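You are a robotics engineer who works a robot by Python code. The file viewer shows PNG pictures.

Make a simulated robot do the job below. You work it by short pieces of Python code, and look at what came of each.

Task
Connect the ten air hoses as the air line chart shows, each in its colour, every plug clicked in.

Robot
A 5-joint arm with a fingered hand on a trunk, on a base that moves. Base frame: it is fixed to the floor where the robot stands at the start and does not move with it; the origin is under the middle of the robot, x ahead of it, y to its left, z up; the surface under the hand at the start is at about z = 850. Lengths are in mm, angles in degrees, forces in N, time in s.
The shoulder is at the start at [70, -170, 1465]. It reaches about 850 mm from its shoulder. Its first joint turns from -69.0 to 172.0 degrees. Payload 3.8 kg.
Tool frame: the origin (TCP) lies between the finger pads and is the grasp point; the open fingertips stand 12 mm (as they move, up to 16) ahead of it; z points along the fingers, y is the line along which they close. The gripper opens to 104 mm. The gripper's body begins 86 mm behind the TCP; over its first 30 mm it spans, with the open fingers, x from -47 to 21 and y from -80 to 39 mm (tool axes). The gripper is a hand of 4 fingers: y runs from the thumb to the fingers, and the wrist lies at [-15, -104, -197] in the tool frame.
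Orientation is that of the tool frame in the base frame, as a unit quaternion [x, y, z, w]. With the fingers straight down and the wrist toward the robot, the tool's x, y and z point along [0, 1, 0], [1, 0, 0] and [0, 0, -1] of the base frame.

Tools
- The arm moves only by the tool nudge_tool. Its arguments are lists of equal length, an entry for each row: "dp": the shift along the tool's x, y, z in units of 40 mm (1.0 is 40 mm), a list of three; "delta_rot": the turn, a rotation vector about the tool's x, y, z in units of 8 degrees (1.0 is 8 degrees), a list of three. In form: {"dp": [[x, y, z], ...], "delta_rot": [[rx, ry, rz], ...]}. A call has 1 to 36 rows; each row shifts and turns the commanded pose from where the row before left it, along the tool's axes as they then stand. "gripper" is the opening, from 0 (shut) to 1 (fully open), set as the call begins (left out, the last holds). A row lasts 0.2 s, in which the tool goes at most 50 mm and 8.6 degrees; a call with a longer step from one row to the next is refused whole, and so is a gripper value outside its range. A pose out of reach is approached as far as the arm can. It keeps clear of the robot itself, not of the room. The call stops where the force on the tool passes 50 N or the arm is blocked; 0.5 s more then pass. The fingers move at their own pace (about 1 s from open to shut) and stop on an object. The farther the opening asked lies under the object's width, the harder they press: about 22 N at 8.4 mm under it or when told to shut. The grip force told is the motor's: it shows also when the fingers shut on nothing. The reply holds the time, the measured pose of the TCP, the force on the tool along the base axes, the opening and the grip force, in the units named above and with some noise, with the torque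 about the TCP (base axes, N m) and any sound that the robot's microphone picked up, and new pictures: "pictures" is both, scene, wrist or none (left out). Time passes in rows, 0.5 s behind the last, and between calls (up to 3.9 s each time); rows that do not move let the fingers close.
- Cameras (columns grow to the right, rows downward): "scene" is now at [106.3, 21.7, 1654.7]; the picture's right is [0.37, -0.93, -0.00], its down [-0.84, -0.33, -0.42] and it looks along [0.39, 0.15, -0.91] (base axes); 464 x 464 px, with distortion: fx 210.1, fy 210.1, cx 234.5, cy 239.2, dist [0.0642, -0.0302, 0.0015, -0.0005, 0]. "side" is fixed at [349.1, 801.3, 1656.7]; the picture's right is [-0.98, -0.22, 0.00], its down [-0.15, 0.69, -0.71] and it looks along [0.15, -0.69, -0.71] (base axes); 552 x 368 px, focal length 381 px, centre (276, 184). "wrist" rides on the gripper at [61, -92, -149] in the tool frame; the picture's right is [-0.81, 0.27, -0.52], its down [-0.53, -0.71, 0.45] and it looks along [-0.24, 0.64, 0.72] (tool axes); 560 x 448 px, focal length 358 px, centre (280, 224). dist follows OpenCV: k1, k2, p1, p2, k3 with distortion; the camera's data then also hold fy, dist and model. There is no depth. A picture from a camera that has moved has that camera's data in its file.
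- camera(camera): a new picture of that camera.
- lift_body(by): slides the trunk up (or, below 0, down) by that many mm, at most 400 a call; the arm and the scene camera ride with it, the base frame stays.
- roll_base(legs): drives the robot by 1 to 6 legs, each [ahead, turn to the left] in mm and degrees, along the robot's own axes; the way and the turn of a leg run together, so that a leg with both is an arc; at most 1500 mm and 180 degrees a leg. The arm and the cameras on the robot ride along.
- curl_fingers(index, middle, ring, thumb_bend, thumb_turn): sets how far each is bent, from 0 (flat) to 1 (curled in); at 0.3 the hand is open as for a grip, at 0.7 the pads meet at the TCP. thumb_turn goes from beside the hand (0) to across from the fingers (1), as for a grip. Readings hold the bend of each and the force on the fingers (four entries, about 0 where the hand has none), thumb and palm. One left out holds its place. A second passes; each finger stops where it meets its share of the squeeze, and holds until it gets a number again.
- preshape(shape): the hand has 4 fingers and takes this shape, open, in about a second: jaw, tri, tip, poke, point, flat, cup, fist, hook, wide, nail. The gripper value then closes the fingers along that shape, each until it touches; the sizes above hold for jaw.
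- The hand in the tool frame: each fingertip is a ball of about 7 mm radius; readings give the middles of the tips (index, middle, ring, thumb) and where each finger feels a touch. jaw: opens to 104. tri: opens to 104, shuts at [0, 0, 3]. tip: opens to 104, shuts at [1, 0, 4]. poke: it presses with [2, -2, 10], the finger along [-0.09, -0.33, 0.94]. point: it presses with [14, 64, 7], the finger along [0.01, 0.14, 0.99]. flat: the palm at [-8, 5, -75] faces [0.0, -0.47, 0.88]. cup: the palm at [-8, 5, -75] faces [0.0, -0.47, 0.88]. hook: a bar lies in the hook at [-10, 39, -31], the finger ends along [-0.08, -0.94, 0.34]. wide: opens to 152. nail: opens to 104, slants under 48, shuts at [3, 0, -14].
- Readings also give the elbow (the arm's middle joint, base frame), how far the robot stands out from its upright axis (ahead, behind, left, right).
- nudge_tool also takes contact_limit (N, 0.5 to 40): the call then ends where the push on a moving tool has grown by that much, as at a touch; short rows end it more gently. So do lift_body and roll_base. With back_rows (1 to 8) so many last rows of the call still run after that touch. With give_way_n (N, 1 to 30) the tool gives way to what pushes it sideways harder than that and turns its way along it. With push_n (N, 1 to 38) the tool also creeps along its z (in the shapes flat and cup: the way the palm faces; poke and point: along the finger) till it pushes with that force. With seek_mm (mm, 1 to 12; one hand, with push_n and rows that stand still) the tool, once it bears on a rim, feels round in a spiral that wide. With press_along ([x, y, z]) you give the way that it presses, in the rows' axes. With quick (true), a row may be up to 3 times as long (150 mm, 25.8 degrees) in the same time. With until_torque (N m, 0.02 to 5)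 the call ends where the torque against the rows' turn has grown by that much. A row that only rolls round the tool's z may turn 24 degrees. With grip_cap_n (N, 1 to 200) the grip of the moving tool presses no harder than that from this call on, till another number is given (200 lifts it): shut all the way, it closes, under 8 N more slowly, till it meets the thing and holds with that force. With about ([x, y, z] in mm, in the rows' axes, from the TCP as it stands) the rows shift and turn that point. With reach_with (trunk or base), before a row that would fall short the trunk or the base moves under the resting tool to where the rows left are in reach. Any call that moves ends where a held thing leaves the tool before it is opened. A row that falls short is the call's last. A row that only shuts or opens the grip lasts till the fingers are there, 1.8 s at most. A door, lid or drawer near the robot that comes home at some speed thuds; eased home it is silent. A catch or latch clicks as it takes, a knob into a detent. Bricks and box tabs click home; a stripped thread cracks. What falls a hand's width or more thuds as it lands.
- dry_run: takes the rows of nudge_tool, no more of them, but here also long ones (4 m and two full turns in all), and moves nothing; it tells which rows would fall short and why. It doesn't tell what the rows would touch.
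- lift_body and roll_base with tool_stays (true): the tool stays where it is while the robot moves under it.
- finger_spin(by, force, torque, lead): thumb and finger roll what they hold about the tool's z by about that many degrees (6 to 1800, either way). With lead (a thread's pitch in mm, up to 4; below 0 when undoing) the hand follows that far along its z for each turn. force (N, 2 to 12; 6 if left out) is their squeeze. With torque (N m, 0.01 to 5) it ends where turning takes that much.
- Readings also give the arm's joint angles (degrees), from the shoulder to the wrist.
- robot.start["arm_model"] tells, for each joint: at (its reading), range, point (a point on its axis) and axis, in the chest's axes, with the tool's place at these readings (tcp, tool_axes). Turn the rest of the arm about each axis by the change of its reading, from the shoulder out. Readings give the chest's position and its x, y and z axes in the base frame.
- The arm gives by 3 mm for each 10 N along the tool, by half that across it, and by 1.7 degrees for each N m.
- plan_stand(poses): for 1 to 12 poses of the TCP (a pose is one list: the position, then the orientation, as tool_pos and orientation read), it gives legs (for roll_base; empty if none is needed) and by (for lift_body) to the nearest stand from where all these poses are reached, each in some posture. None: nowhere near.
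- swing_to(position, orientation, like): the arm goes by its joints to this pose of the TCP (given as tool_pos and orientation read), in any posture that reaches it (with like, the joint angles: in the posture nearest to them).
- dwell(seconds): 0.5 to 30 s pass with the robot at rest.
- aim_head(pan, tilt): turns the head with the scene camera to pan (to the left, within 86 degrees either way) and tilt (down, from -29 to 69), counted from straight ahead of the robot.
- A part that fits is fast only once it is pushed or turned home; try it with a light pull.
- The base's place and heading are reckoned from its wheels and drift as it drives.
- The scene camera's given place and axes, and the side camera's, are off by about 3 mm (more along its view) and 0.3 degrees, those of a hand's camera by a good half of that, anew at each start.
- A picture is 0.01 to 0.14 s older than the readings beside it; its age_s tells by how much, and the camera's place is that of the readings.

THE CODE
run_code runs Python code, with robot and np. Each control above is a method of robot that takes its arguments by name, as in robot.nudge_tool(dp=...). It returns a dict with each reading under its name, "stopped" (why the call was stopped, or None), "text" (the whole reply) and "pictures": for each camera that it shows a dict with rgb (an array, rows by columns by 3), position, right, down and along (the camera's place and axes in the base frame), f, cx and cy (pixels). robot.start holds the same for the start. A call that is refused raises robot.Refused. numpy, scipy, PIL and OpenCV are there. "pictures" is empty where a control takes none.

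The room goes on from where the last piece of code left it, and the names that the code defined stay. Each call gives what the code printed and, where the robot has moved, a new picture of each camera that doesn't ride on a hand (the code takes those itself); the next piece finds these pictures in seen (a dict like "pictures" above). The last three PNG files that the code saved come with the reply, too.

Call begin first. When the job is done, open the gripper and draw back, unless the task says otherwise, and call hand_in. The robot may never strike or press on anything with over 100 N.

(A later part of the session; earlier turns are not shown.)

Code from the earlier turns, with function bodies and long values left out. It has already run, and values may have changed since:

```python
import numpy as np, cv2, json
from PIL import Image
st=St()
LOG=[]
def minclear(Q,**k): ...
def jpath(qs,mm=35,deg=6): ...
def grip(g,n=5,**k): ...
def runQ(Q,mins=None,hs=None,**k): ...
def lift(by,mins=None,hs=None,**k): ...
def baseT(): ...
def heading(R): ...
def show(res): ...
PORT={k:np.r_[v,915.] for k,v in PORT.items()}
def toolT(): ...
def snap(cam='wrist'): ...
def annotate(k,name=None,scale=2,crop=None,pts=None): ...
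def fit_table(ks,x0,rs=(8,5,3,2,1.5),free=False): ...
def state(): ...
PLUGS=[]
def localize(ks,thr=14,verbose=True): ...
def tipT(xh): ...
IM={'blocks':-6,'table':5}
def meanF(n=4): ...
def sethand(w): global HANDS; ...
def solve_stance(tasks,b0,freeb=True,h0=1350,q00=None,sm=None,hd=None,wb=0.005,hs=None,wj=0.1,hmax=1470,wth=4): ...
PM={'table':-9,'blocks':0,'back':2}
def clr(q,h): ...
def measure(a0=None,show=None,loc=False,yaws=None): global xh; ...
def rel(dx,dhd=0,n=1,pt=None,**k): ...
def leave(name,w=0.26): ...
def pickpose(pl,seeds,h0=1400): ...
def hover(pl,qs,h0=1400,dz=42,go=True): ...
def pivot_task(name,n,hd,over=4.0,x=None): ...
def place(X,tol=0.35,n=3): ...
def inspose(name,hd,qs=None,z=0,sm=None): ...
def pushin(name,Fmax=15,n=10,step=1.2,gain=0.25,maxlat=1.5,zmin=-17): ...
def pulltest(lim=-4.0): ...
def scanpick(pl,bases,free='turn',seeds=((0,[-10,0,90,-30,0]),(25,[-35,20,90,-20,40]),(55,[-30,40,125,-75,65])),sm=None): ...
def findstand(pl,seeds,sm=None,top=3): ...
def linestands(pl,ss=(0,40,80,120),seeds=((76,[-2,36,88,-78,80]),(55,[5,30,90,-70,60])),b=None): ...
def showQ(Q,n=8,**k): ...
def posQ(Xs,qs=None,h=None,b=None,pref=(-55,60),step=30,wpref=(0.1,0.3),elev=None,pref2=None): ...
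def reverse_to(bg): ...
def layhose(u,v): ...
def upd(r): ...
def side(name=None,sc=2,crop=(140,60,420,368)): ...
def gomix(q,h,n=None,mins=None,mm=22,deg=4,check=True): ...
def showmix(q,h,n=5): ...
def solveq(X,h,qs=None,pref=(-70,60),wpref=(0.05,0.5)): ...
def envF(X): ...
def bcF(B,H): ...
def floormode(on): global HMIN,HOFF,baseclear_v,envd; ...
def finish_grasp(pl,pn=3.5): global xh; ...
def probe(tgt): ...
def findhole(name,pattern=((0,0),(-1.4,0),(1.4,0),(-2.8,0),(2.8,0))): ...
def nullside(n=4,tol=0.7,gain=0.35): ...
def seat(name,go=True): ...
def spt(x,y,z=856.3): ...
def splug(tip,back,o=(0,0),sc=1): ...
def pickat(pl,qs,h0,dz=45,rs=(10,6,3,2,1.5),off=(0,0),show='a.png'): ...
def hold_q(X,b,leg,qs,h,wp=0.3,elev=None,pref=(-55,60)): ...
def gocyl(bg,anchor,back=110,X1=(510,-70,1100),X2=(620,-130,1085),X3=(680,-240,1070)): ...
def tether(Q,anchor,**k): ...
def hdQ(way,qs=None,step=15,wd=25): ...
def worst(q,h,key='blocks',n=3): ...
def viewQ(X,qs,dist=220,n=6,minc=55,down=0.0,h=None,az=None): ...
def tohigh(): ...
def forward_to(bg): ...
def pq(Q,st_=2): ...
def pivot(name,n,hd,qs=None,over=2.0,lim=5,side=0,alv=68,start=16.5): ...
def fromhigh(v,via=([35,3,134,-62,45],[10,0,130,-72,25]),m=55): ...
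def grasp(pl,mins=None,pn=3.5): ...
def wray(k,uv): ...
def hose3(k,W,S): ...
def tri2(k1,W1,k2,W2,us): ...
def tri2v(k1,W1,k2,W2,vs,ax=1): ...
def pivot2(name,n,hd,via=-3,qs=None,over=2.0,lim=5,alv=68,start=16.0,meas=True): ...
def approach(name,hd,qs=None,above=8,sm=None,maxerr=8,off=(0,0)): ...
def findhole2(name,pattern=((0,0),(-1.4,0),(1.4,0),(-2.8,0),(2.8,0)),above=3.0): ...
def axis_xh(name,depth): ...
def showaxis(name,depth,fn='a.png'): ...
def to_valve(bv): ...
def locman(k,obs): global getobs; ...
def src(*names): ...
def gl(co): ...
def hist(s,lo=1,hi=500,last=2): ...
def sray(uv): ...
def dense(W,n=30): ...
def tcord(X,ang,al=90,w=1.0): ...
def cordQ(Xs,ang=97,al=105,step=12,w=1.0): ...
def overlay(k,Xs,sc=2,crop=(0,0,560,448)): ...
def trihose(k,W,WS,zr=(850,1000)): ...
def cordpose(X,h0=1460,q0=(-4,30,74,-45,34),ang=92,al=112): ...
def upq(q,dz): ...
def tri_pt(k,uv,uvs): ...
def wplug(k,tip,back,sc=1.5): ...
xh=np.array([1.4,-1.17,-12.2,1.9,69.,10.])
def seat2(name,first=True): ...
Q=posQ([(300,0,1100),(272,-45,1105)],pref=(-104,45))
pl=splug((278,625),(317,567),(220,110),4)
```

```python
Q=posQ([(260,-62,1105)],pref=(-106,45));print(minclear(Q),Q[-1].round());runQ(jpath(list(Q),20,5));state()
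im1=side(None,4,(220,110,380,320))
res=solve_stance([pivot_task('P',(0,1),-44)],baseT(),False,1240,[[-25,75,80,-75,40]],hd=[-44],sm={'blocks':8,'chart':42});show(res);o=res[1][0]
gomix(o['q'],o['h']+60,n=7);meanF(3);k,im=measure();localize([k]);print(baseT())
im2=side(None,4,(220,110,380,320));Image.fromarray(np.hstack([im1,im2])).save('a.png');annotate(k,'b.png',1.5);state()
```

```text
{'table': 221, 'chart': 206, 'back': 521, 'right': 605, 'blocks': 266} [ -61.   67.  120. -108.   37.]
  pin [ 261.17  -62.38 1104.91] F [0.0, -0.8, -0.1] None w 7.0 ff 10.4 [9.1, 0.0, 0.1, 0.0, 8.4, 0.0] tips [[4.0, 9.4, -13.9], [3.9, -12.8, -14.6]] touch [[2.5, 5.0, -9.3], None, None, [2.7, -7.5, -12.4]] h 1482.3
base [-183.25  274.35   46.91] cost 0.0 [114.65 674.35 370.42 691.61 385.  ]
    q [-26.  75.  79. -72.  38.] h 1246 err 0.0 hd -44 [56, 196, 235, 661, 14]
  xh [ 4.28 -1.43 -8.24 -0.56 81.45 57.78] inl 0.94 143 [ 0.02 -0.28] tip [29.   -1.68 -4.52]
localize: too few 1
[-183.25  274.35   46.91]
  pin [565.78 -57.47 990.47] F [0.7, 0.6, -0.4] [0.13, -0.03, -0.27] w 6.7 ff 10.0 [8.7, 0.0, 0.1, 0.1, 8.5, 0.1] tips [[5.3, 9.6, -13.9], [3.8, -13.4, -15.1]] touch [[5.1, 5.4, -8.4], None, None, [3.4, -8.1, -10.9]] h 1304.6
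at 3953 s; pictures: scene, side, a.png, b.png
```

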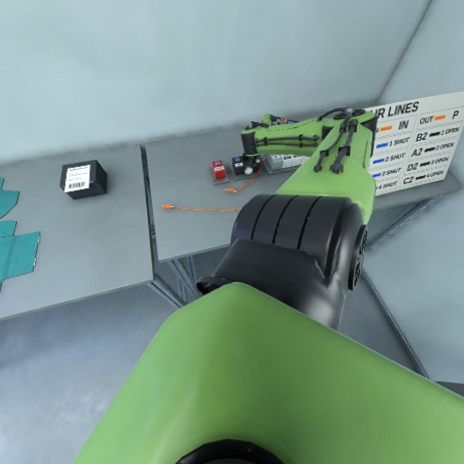

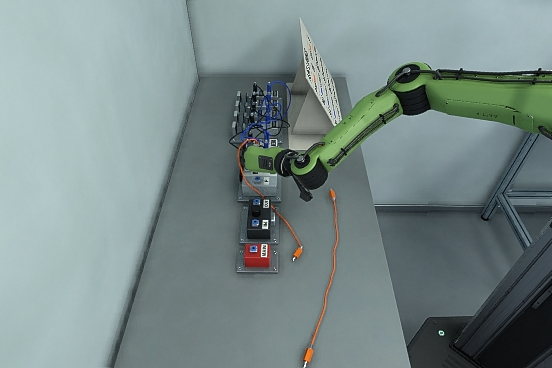

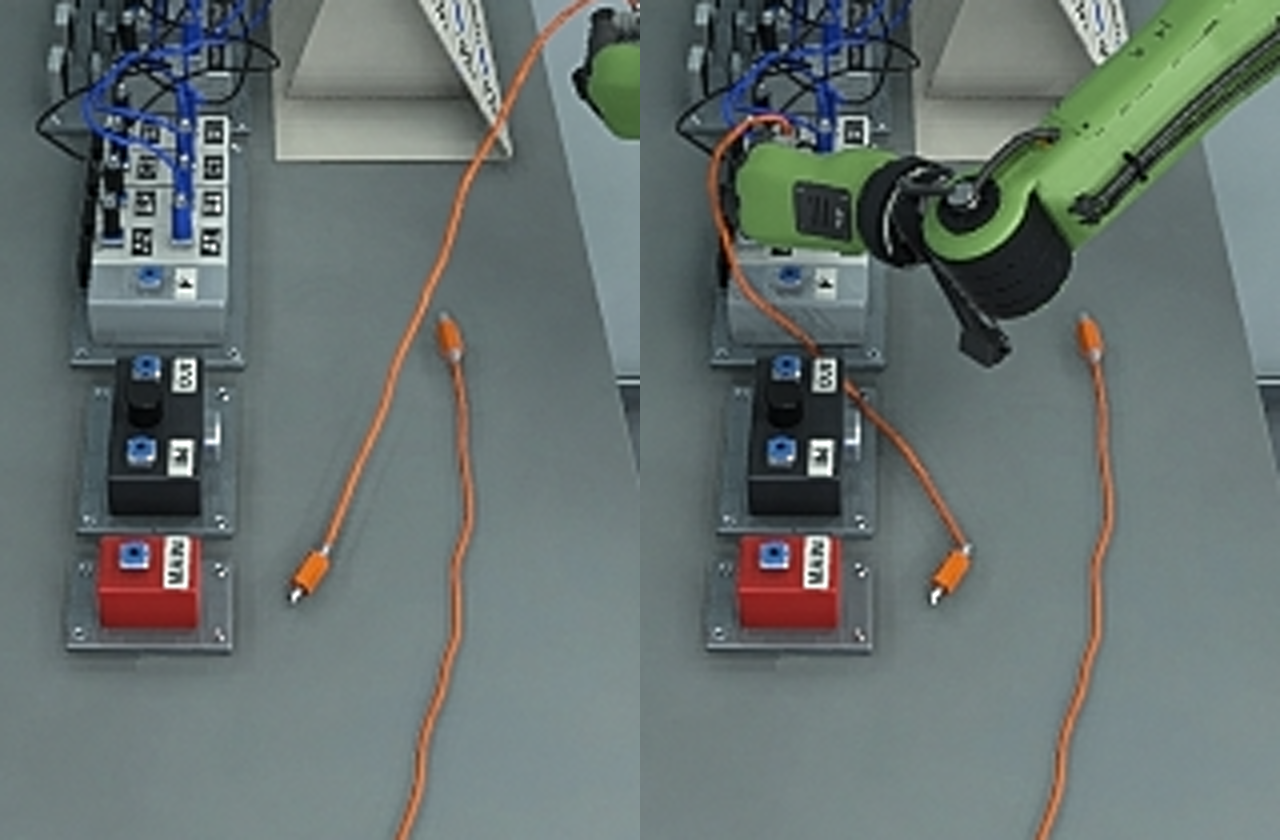

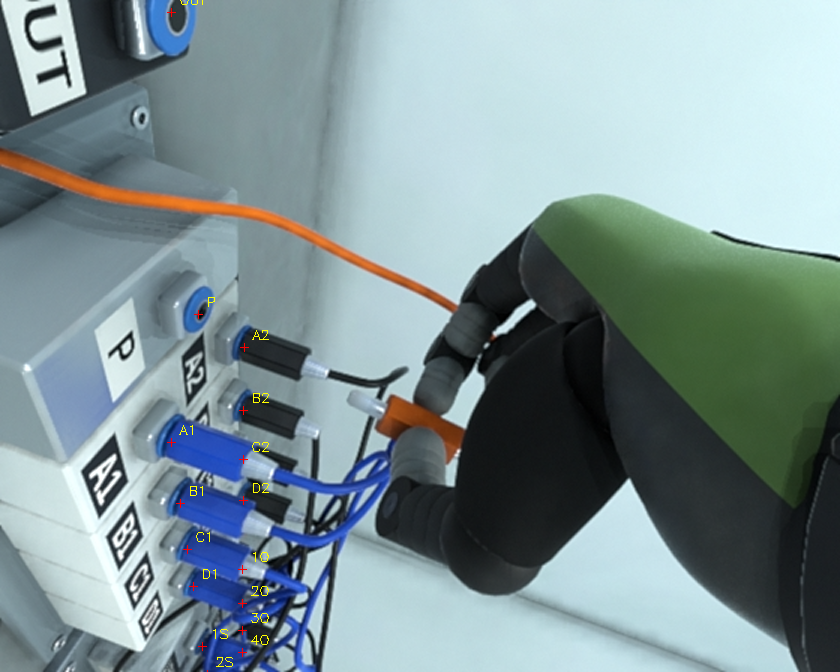

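```python
rel([0,22,0],n=3);meanF(3);k2=snap();localize([k,k2]);print(baseT());annotate(k2,'b.png',1.5)
o=inspose('P',-44);print(clr(o['q'],o['h']-12),worst(o['q'],o['h']-12))
res=solve_stance([pivot_task('P',(0,1),-44,over=2)],baseT(),False,1240,[[-25,75,80,-75,40]],hd=[-44],sm={'blocks':8,'chart':42});o=res[1][0];print(worst(o['q'],o['h']))
```

```text
localize n 3 shift [-2.57  0.41 -0.22  0.59] rms 0.35 dz -0.06
[-184.69  277.63   46.69]
inspose [-34.  84.  85. -82.  39.] 1184 0.0 -44 {'table': 27, 'chart': 209, 'back': 236, 'right': 669, 'blocks': 10}
{'table': 15, 'chart': 203, 'back': 238, 'right': 668, 'blocks': 5} [(21, 5.4, [559.0, 30.0, 940.0], 24.0), (23, 6.0, [527.0, 40.0, 944.0], 27.0), (0, 7.3, [577.0, -43.0, 925.0], 7.5)]
[(0, 13.8, [578.0, -59.0, 931.0], 7.5), (4, 14.4, [554.0, -61.0, 932.0], 8.5), (5, 17.9, [536.0, -56.0, 935.0], 11.0)]
at 3955 s; pictures: scene, side, b.png
```

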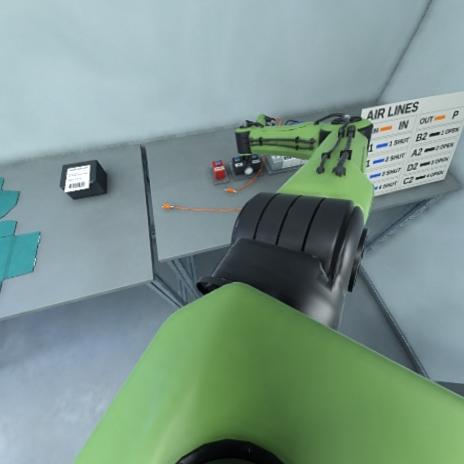

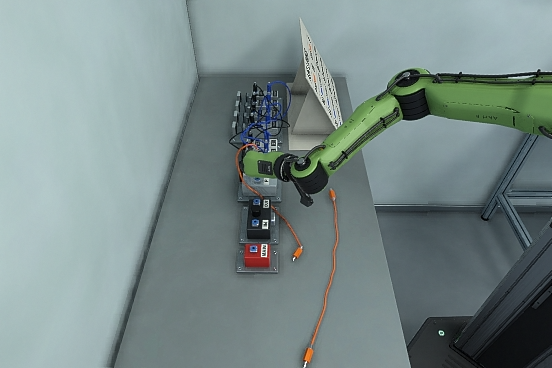

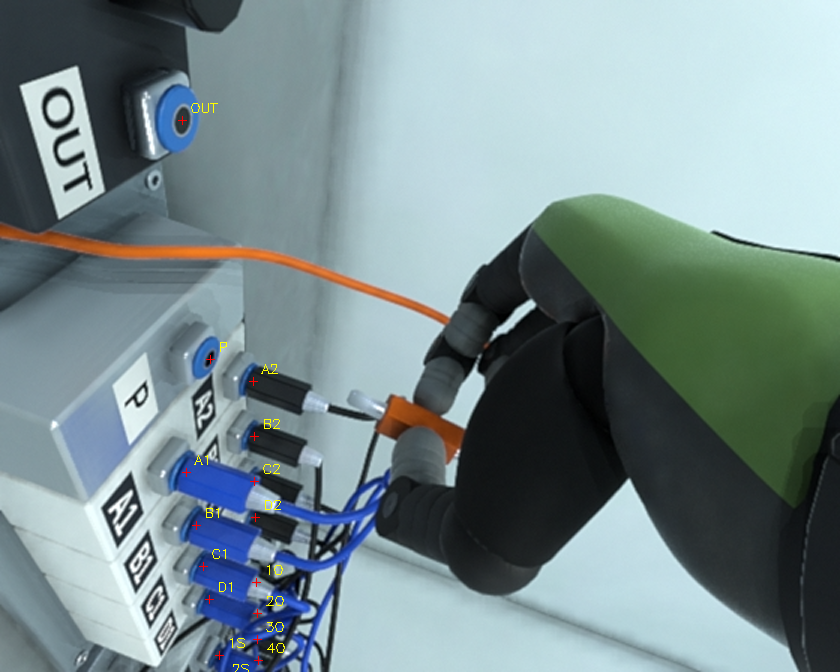

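```python
rel([0,-20,0],n=2)
pivot('P',(0,1),-44,over=1.5)
k=snap();annotate(k,'b.png',1.5)
```

```text
pivot [-25.  74.  77. -70.  37.] 1251 0.0 -44 L [-0.12  0.99  0.  ] {'table': 59, 'chart': 194, 'back': 235, 'right': 664, 'blocks': 14}
  xh [ 4.22 -1.44 -8.08 -0.33 82.57 59.72] inl 0.88 148 [ 0.02 -0.21] tip [29.01 -1.59 -4.85]
localize: too few 1
  tip [  0.93 -16.21  -5.43]
  F [ 0.16 -1.1  -0.37] short 0.016723555800496115
  xh [ 4.18 -1.75 -9.   -3.77 67.16 56.39] inl 0.89 124 [0.03 0.13] tip [27.17 -3.39  0.68]
  pin [567.17 -59.85 950.92] F [-0.6, -0.7, -0.2] [-0.03, -0.3, 0.33] w 6.0 ff 10.0 [8.1, 0.1, 0.0, 0.0, 7.6, 0.0] tips [[5.3, 9.6, -13.9], [3.9, -13.3, -14.9]] touch [[4.1, 5.2, -9.8], None, None, [3.1, -8.1, -11.5]] h 1269.0
at 3967 s; pictures: scene, side, a.png, b.png
```

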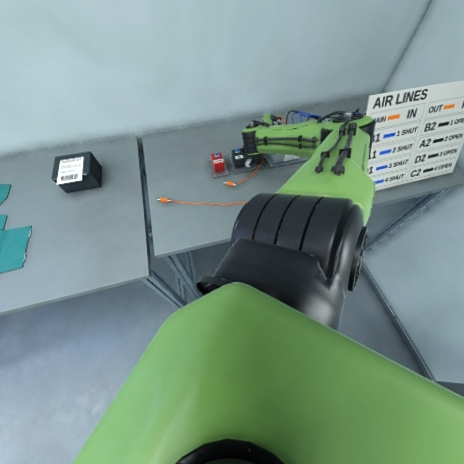

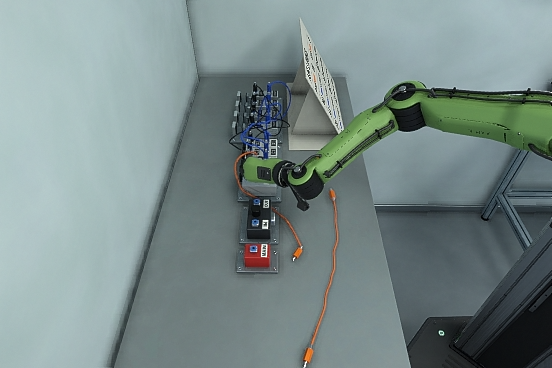

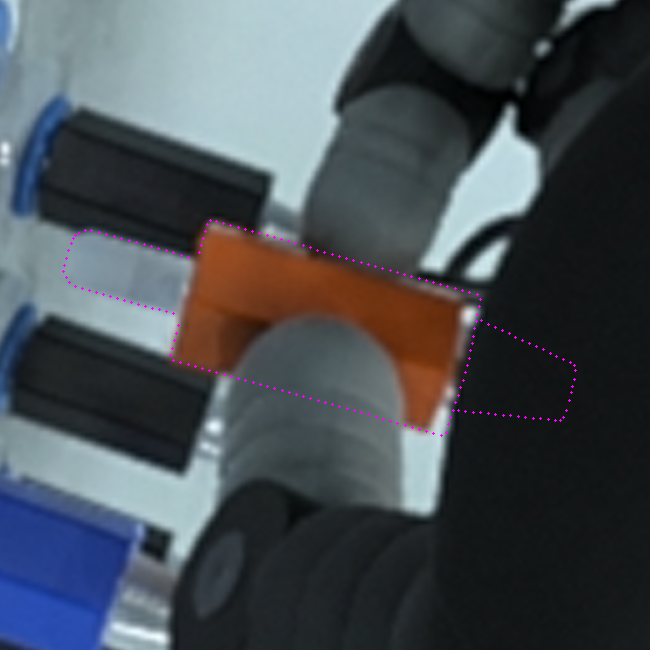

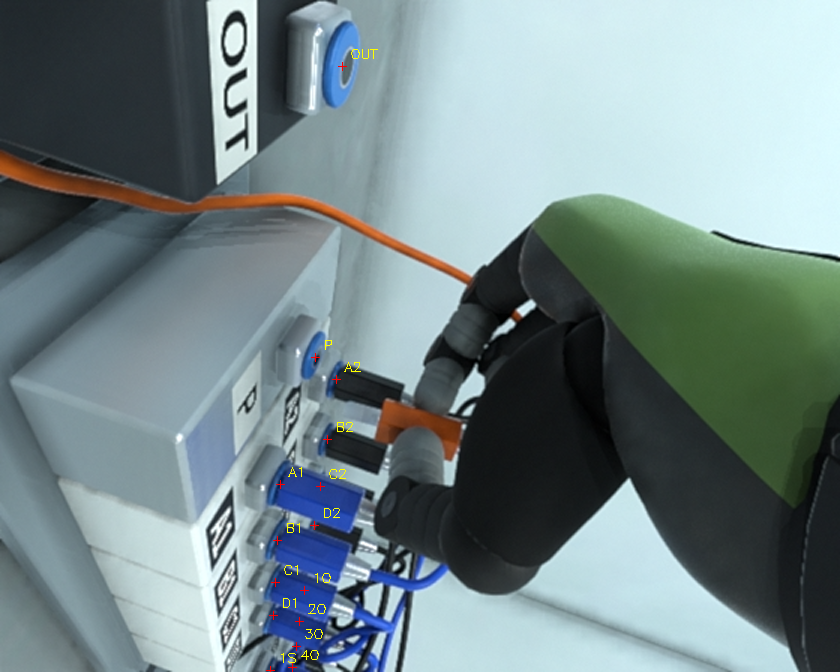

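```python
k,im=measure(a0=[62,68,74],yaws=[-6,-1])
approach('P',-44)
ok,tgt=findhole('P');print(ok,tgt,tipT(xh)-PORT['P'],meanF(3));state()
k=snap();Image.fromarray(annotate(k,None,4,(170,190,350,340))).save('b.png')
```

```text
xh [ 4.07 -1.56 -8.83 -0.17 67.3  54.9 ] inl 0.86 150 [ 0.03 -0.23] tip [27.13 -1.63  0.82]
inspose [-22.  73.  79. -73.  36.] 1252 0.0 -44 {'table': 67, 'chart': 209, 'back': 234, 'right': 666, 'blocks': 20}
  xh [ 3.7  -1.61 -8.2  -1.61 68.18 58.53] inl 0.92 152 [ 0.03 -0.39] tip [26.9  -2.31  1.09]
  rings 4 [0.59 0.08 0.  ]
  xh [ 3.49 -1.33 -6.8  -0.4  67.8  58.88] inl 0.87 134 [0.05 0.27] tip [26.63 -1.51  2.64]
  rings 3 [0.6  0.04 0.  ]
  xh [ 3.82 -1.43 -6.86 -6.1  73.4  59.7 ] inl 0.82 125 [0.05 0.39] tip [27.64 -4.09  0.24]
  rings 3 [0.51 0.24 0.  ]
 try 0 0 resid [0.12 0.16] z -4.95 True
True [567.3  -48.45 909.47] [ 0.28  1.38 -4.95] [-1.2  -0.25 -0.1 ]
  pin [567.17 -41.51 933.62] F [-1.1, 0.2, -0.5] [-1.14, -0.44, -0.1] w 6.8 ff 10.1 [8.3, 0.0, 0.0, 0.0, 9.0, 0.1] tips [[4.3, 8.8, -14.3], [3.1, -13.1, -15.6]] touch [[0.9, 3.4, -8.9], None, None, [2.5, -6.8, -11.8]] h 1253.1
at 3980 s; pictures: scene, side, b.png
```

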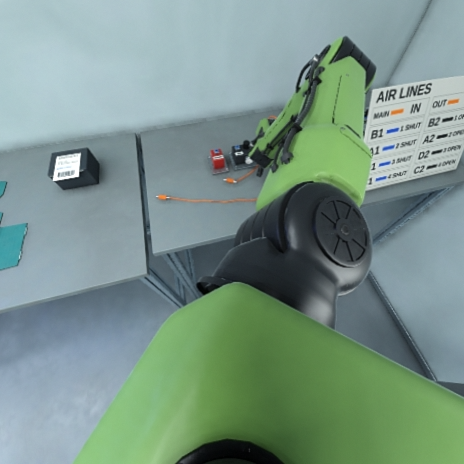

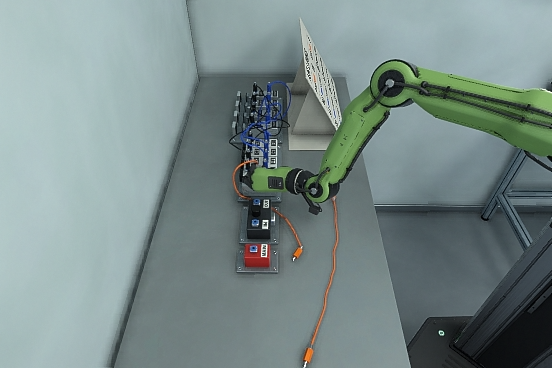

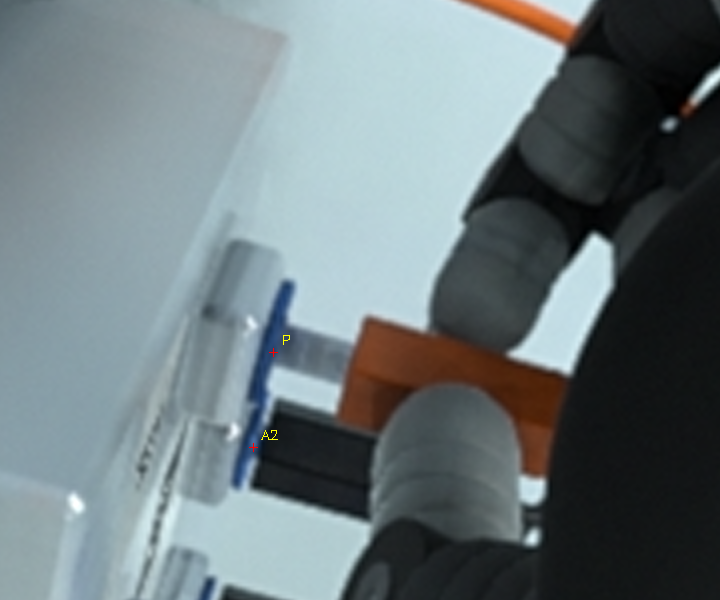

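```python
print(st.q,heading(toolT()[1]),clr(st.q,st.cp[2]-10),worst(st.q,st.cp[2]-10),worst(st.q,st.cp[2]-10,'table',1))
c=clr(st.q,st.cp[2]-10)
if c['table']>15 and c['blocks']>2: print(seat('P'),PLUGS)
```

```text
[-62.7  96.8  83.6 -66.4  78.1] -29.447504888235997 {'table': 35, 'chart': 199, 'back': 243, 'right': 682, 'blocks': 5} [(4, 4.8, [556.0, -46.0, 923.0], 8.5), (0, 6.8, [578.0, -38.0, 924.0], 7.5), (5, 13.1, [537.0, -45.0, 924.0], 11.0)] [(26, 34.8, [418.0, 70.0, 904.0], 19.0)]
   [ 3.42  0.94 -3.38] [2.54 0.34 2.37] [14.1, 10.2] 5.0 [9.1, 5.8, -7.4] [3.1, -8.5, -9.8] 
   [ 3.33  0.23 -5.18] [1.59 0.3  4.  ] [14.3, 10.8] 5.6 [8.8, 4.9, -8.6] [3.6, -8.1, -9.9] 
   [ 4.4   0.07 -6.2 ] [-0.49 -0.73  5.5 ] [12.9, 12.2] 6.0 [7.1, 4.7, -7.6] [5.0, -7.3, -10.3] 
   [ 3.48  0.11 -6.96] [ 1.66 -0.35  7.78] [14.3, 11.3] 6.0 [7.2, 5.1, -8.2] [3.7, -8.0, -10.1] 
  null [-2.63  0.45  1.68] [564.4  -42.2  928.25]
   [-2.03  0.87 -9.94] [0.6  0.12 5.71] [16.0, 14.2] 5.4 [0.7, 3.9, -8.6] [3.9, -8.8, -10.6] 
   [-0.86  0.95 -9.24] [ 0.13 -0.55  9.17] [16.5, 14.7] 5.2 [-0.3, 3.9, -9.4] [3.1, -9.0, -9.6] 
   [-1.09  1.43 -9.63] [ 1.36 -0.22  9.54] [17.6, 14.5] 5.3 [0.9, 5.4, -8.6] [0.7, -9.1, -8.9] 
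   [ -1.17   1.8  -10.74] [0.54 0.18 9.48] [18.0, 14.9] 5.3 [0.9, 4.9, -8.2] [1.4, -7.8, -8.6] 
   [ -1.09   2.12 -10.94] [ 0.6   0.39 10.83] [18.0, 14.9] 5.3 [1.0, 4.7, -7.7] [1.8, -9.4, -10.2] 
   [ -1.13   2.09 -12.03] [ 0.98  0.04 11.72] [18.4, 15.2] 5.3 [0.8, 5.0, -7.6] [0.6, -9.3, -9.1] 
   [ -0.6    2.52 -15.39] [ 1.17 -0.19  7.24] [18.5, 15.7] 6.3 [3.2, 4.9, -9.0] [1.9, -9.2, -9.4] 
   [ -1.53   1.74 -16.27] [1.17 0.14 8.82] [18.6, 15.3] 6.4 [2.0, 5.1, -8.6] [1.7, -9.6, -10.2] 
  null [ 0.28 -0.58  5.36] [564.97 -41.12 922.21]
   [ -1.55   2.29 -16.41] [ 0.32 -0.75  9.24] [17.1, 15.2] 6.3 [3.3, 5.1, -8.8] [2.3, -8.6, -9.5] 
   [ -0.78   3.39 -19.48] [ 1.16 -0.37  8.55] [16.3, 17.2] 6.1 [4.5, 4.8, -6.8] [1.5, -8.6, -7.1] 
   [ -1.74   4.57 -18.54] [1.63 0.83 7.85] [16.8, 18.3] 5.9 [3.1, 5.4, -6.2] [1.9, -9.1, -8.5] 
   [ -1.27   3.9  -19.16] [-0.78  1.18  8.78] [16.4, 19.2] 6.3 [1.0, 5.4, -7.7] [1.8, -8.8, -7.7] 
   [ -1.18   3.6  -19.21] [ 0.2  -0.73 12.01] [16.6, 18.0] 6.3 [1.7, 6.1, -8.2] [1.5, -9.0, -6.9] 
   [ -1.29   3.1  -20.71] [ 0.47 -0.63 14.55] [17.6, 20.1] 6.4 [0.7, 5.0, -7.9] [1.8, -8.8, -7.9] 
  null [ 0.53 -0.37 10.97] [564.93 -41.09 917.99]
   [ -0.62   3.41 -20.52] [-1.19  0.5  12.86] [17.0, 21.6] 6.4 [2.3, 4.7, -8.1] [2.0, -8.5, -7.9] 
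NOT DONE
False ['D2', 'D1', '3S', '3O', 'C2', 'C1', '4S', '4O', 'B2', 'B1', '1S', '1O', 'A2', 'A1', '2S', '2O']
at 4019 s; pictures: scene, side, a.png
```

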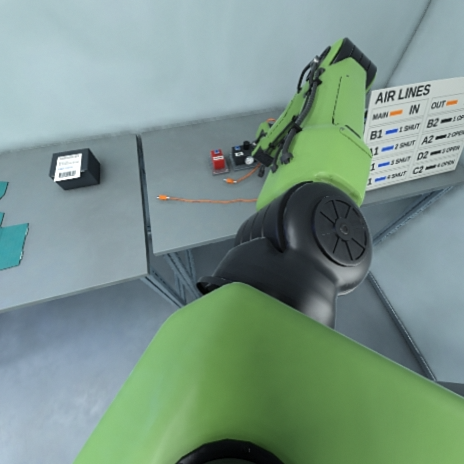

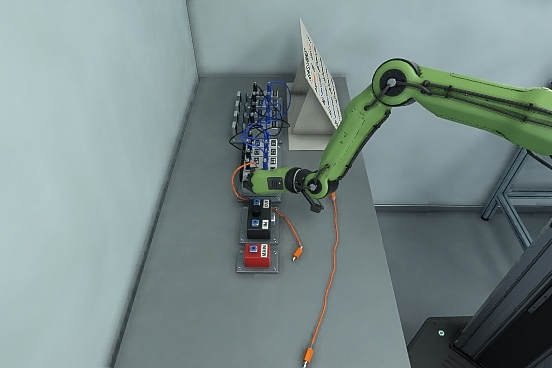

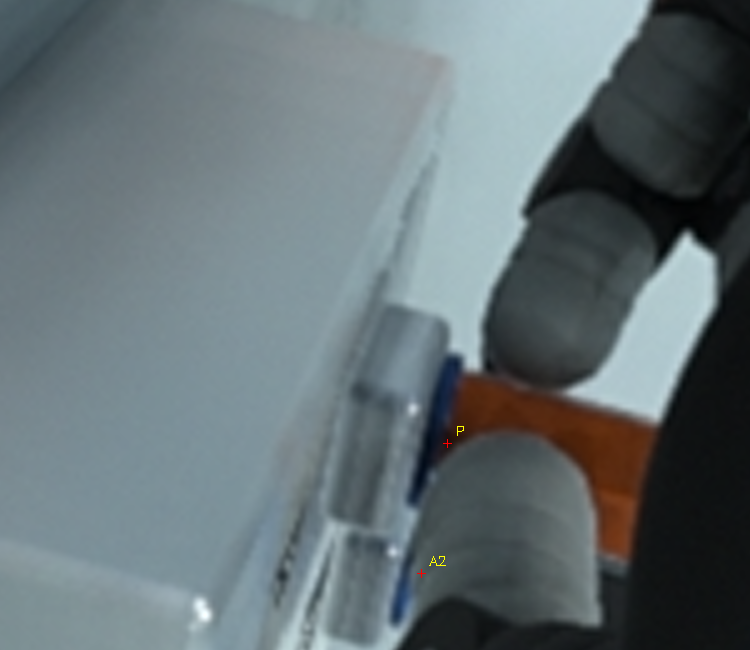

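```python
src('heard','meanF')
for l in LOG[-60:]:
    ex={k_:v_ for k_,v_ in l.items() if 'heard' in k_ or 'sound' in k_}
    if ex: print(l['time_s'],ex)
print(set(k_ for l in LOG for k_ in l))
rel([0,0,2],n=2);print(meanF(3));print(pulltest(-5));k=snap();Image.fromarray(annotate(k,None,5,(180,200,330,330))).save('a.png');state()
```

```text
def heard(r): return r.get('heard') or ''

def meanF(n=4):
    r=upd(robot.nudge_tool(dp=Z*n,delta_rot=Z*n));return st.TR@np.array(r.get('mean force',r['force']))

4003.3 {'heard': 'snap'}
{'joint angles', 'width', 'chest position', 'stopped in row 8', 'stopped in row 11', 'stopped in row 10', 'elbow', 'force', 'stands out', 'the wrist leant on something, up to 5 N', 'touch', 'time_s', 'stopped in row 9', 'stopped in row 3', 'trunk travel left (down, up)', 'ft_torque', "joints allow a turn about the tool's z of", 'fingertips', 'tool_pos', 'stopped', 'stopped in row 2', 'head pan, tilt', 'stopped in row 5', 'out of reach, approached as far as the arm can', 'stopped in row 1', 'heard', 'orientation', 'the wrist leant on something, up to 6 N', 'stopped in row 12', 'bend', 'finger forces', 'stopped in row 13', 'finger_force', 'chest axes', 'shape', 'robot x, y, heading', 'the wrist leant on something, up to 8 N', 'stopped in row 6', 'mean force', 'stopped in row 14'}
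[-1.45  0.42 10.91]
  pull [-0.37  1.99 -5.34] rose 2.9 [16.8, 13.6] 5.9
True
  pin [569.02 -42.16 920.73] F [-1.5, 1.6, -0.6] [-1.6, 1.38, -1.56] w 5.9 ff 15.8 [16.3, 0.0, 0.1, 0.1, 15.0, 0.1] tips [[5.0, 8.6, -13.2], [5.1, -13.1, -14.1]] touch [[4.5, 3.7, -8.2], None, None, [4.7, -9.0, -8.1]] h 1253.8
at 4029 s; pictures: scene, side, a.png
```

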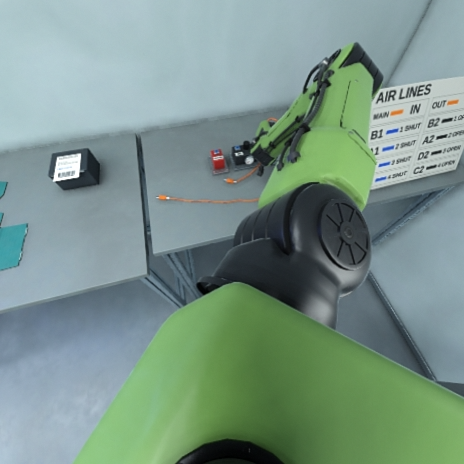

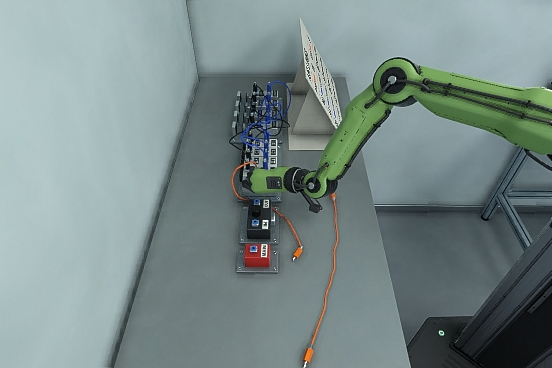

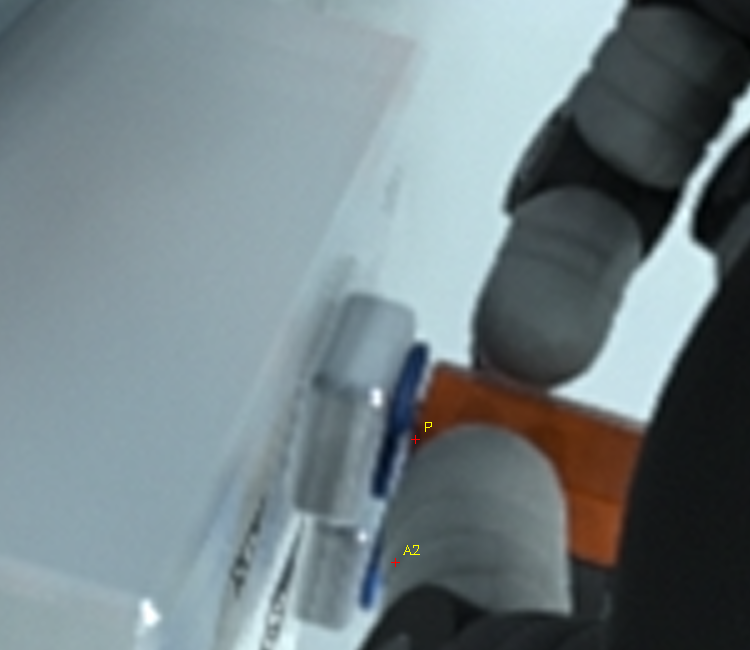

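```python
leave('P');k=snap();annotate(k,'b.png',1.5)
for l in LOG:
    ex=[k_ for k_ in l if 'leant' in k_]
    if ex or 'thud' in str(l.get('heard','')): print(l['time_s'],ex,l.get('heard'))
print([(l['time_s'],l['heard']) for l in LOG if l.get('heard') and 'thud' not in l['heard']])
lift(90,mins=IM);side('a.png',4,(220,110,380,320));state();print(st.q)
```

```text
left [-0.12 -0.03 -0.18]
61.4 ['the wrist leant on something, up to 8 N'] None
61.7 ['the wrist leant on something, up to 6 N'] None
62.6 ['the wrist leant on something, up to 5 N'] None
890.4 [] thud, thud
3314.6 [] thud, thud
[(323.8, 'snap'), (495.1, 'snap'), (657.2, 'snap'), (790.0, 'snap'), (1012.4, 'snap'), (1360.4, 'snap'), (1548.1, 'snap'), (1733.5, 'snap'), (1890.9, 'snap'), (2095.3, 'snap'), (2276.7, 'snap'), (2643.7, 'snap'), (2874.8, 'snap'), (3130.2, 'snap'), (3591.9, 'snap'), (3787.7, 'snap'), (4003.3, 'snap')]
  pin [ 557.44  -17.2  1050.03] F [0.0, -0.2, 0.6] None w 27.1 ff 0.1 [0.1, 0.0, 0.1, 0.0, 0.0, 0.0] tips [[3.4, 20.8, -12.5], [3.1, -22.2, -15.8]] touch None h 1374.1
[-50.2  89.6  88.  -66.8  64.3]
at 4037 s; pictures: scene, side, b.png, a.png
```

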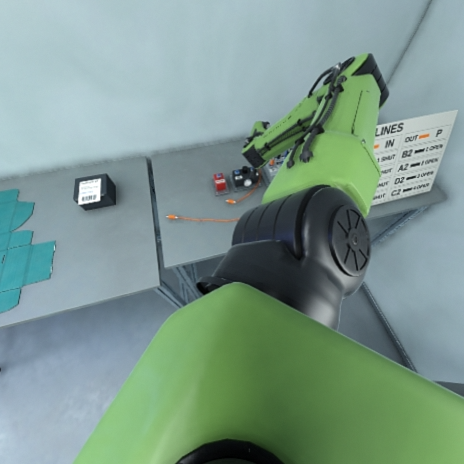

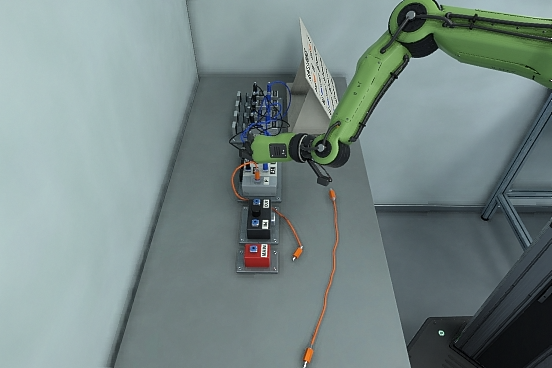

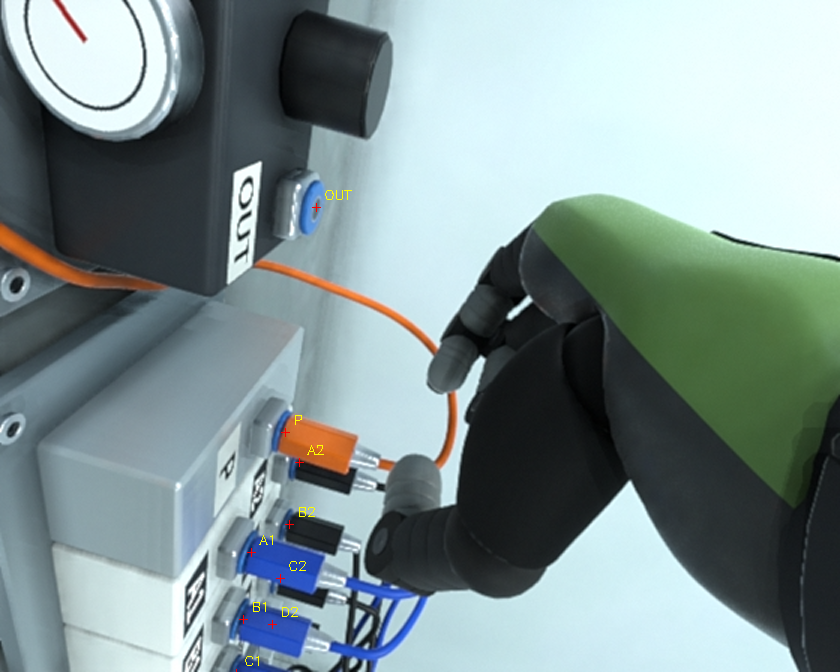

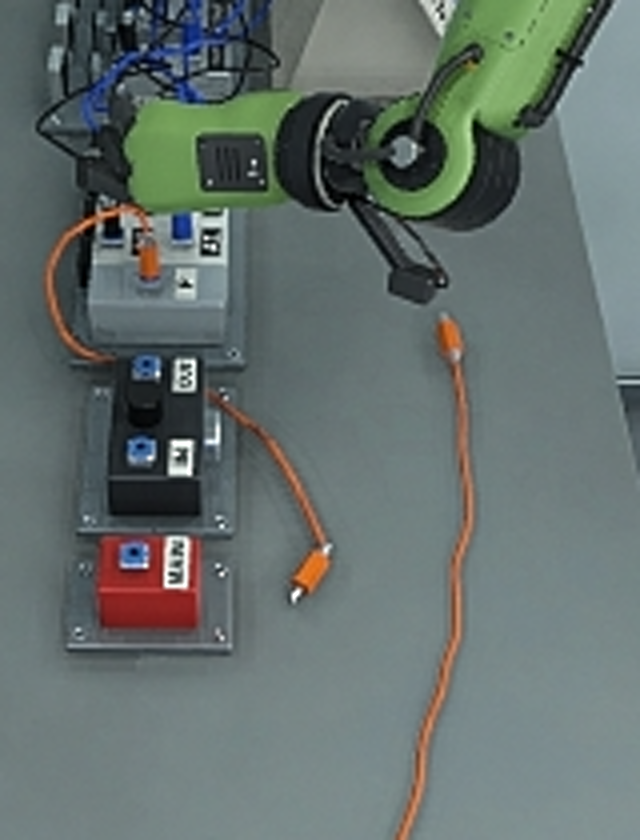

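```python
grip(0.215,3);sethand(22);pl=splug((292,603),(329,546),(220,110),4);print(pl)
q,h=hover(pl,[-8,37,73,-59,85],1420,go=False);lift(min(h+48,1487)-st.cp[2])
P_=jpath([st.q,[-20,52,92,-68,72],q],22,4);print(minclear(P_));runQ(P_,mins={'blocks':20,'table':30});meanF(3)
k=snap();localize([k]);x,info,im=fit_table([k],pl,rs=(10,6,3,2,1.5));print(x,info['inl']);Image.fromarray(im).save('a.png');annotate(k,'b.png',1.5)
```

```text
[457.65 163.64  60.62]
final [ -6.82  36.97  70.7  -56.94  82.94] 1440 {'al': 90.0, 'tilt': 0.0, 'yaw': -0.0} {'table': -2, 'chart': 346, 'back': 344, 'right': 754, 'blocks': 5} err 0.1
{'table': 43, 'chart': 212, 'back': 249, 'right': 647, 'blocks': 29}
localize n 2 shift [-1.85 -0.1   0.16 -0.01] rms 0.01 dz -0.07
[456.48 162.09  60.21 856.33   0.01  -1.17] 0.9
at 4046 s; pictures: scene, side, a.png, b.png
```

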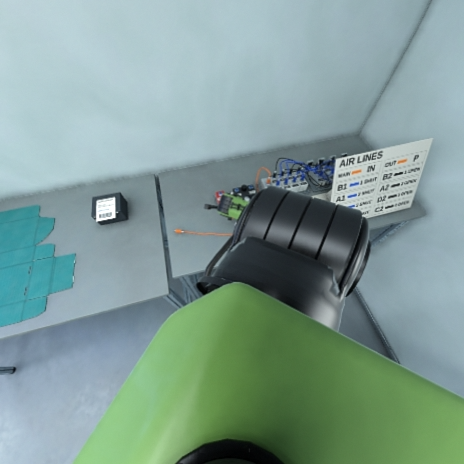

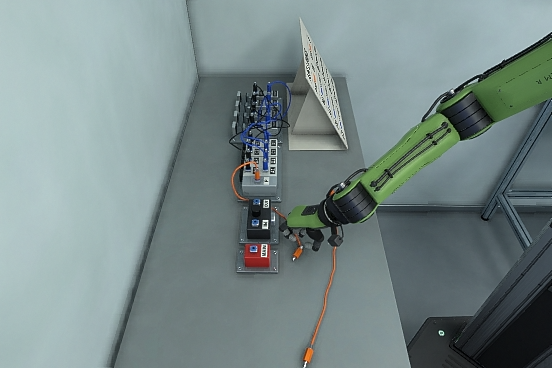

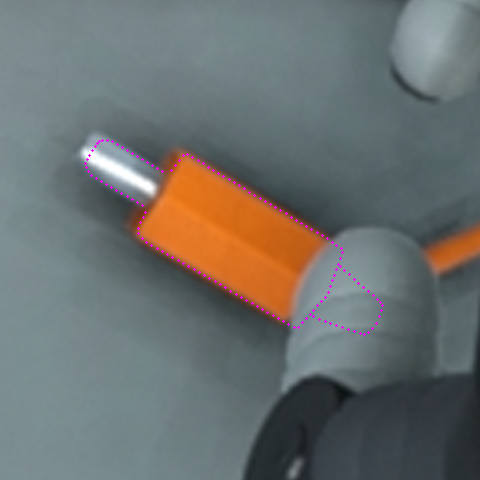

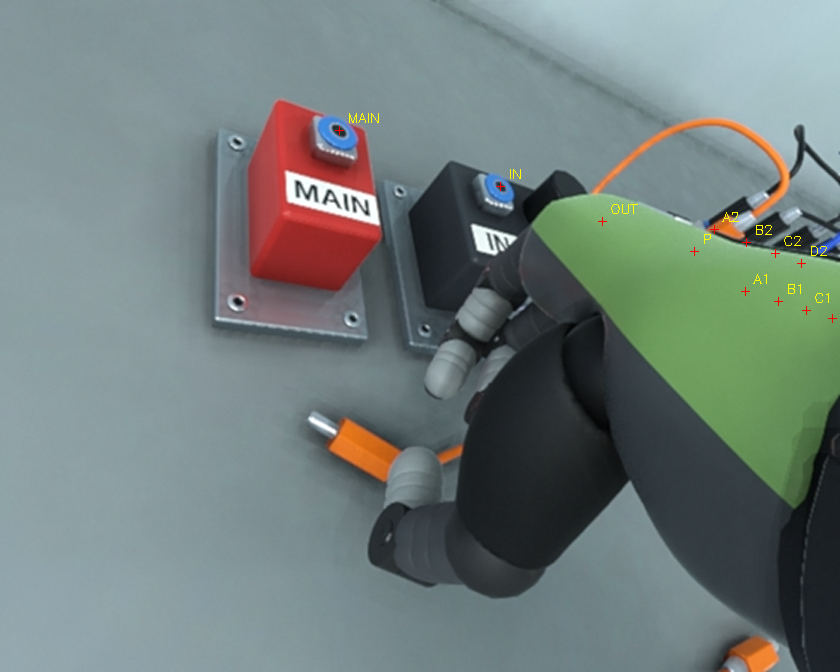

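```python
im=grasp(x[:3]+[0.3,0.6,0]);Image.fromarray(im).save('a.png');print(st.r['touch'])
```

```text
err [-0.1   0.18  0.83] {'al': 89.7, 'tilt': 0.1, 'yaw': 0.6}
  pin [457.03 161.22 856.47] F [-0.5, 1.0, 1.6] None w 21.7 ff 0.1 [1.6, 0.0, 0.1, 0.1, 0.0, 0.1] tips [[2.5, 18.7, -14.2], [2.6, -18.8, -15.1]] touch [[6.1, 14.3, -6.9], None, None, None] h 1453.0
  pin [455.98 161.12 856.36] F [-0.6, 0.4, 3.6] [0.03, -0.5, 3.68] w 10.2 ff 5.4 [6.3, 0.0, 0.0, 0.1, 5.1, 0.1] tips [[2.3, 11.8, -14.6], [3.0, -14.2, -14.9]] touch [[4.4, 9.0, -12.6], None, None, [2.7, -8.3, -12.5]] h 1453.0
  pin [454.62 161.82 869.79] F [-0.8, 0.1, 0.1] [-0.18, -0.08, -0.19] w 7.5 ff 9.6 [9.0, 0.0, 0.1, 0.0, 8.9, 0.1] tips [[5.1, 10.6, -14.2], [3.4, -12.5, -14.9]] touch [[3.5, 5.5, -13.8], None, None, [2.5, -8.5, -14.1]] h 1467.8
[  5.43  -1.37 -11.99  -5.85  89.88  36.56] 0.83
[[3.6, 4.3, -14.2], None, None, [3.1, -8.4, -13.7]]
at 4057 s; pictures: scene, side, a.png
```

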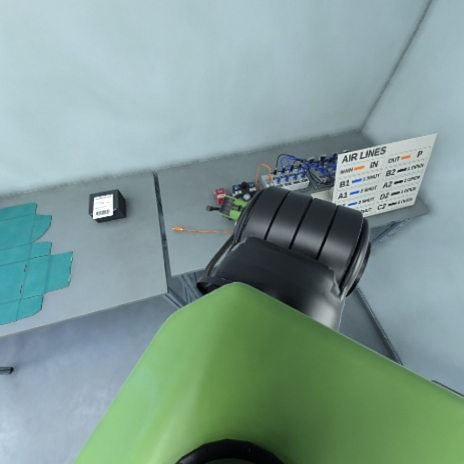

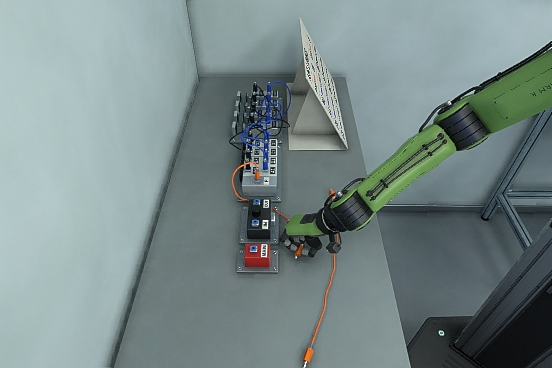

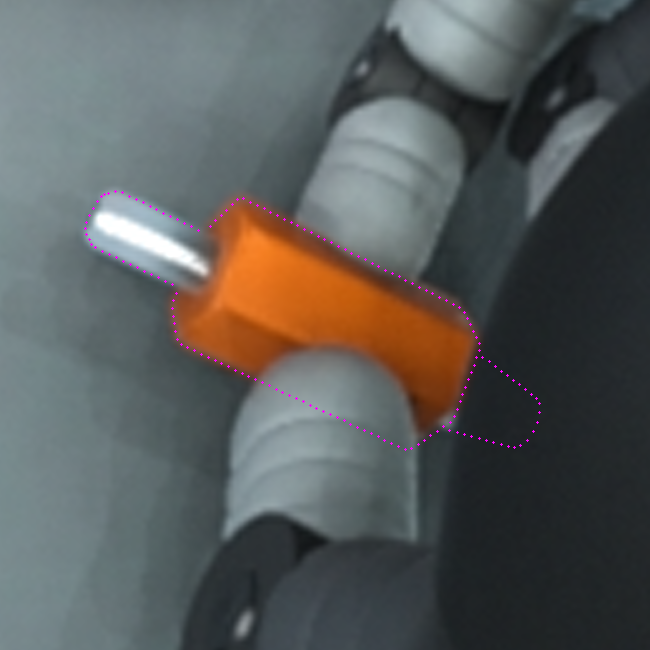

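```python
lift(1486-st.cp[2],mins=PM);sethand(10)
Q=posQ([(445,125,925),(440,60,1010),(450,10,1100)],pref=(-85,60));print(minclear(Q),Q[-1].round());runQ(jpath(list(Q),18,4),contact_limit=2.5);print(st.r['stopped'],meanF(3))
k,im=measure();localize([k]);annotate(k,'b.png',1.5);side('a.png',4,(220,80,380,290));state()
res=solve_stance([pivot_task('OUT',(0,1),-44)],baseT(),False,1240,[[-17,74,90,-86,29]],hd=[-44],sm={'blocks':8,'chart':42});show(res);o=res[1][0];print(worst(o['q'],o['h']));showmix(o['q'],o['h']+70,5)
```

```text
{'table': 28, 'chart': 238, 'back': 349, 'right': 647, 'blocks': 25} [-32.  67.  99. -90.  60.]
None [-0.1  -0.27  0.17]
  xh [  6.45  -1.21 -11.92  -3.37  92.92  39.32] inl 0.84 130 [-0.02  0.03] tip [ 31.37  -2.68 -13.19]
localize: too few 1
  pin [ 450.09    9.7  1099.35] F [-0.5, 0.6, -0.5] [-0.24, -0.08, -0.38] w 7.2 ff 10.0 [9.1, 0.0, 0.0, 0.0, 8.9, 0.0] tips [[5.1, 10.6, -14.2], [3.5, -12.4, -14.3]] touch [[3.4, 5.3, -13.7], None, None, [3.4, -8.1, -13.3]] h 1484.9
base [-186.91  275.41   46.86] cost 0.0 [117.29 675.41 374.19 694.6  385.  ]
    q [-12.  74.  90. -87.  25.] h 1182 err 0.0 hd -44 [58, 223, 237, 678, 11]
[(7, 9.3, [587.0, 90.0, 952.0], 14.0), (21, 10.6, [559.0, 95.0, 963.0], 24.0), (3, 11.5, [596.0, 70.0, 944.0], 10.5)]
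[-32.  67.  99. -90.  60.] 1485 [ 450.   10. 1099.] -48 [240, 238, 350, 647, 183]
[-28.  68.  97. -89.  53.] 1438 [ 476.   16. 1076.] -46 [217, 247, 324, 654, 154]
[-24.  70.  95. -89.  46.] 1392 [ 501.   21. 1055.] -46 [196, 257, 300, 661, 127]
[-20.  71.  94. -88.  39.] 1345 [ 523.   24. 1035.] -45 [173, 267, 278, 667, 104]
[-16.  72.  92. -88.  32.] 1299 [ 544.   26. 1018.] -44 [149, 258, 258, 673, 86]
[-12.  74.  90. -87.  25.] 1252 [ 563.   26. 1003.] -44 [127, 244, 240, 678, 70]
at 4071 s; pictures: scene, side, b.png, a.png
```

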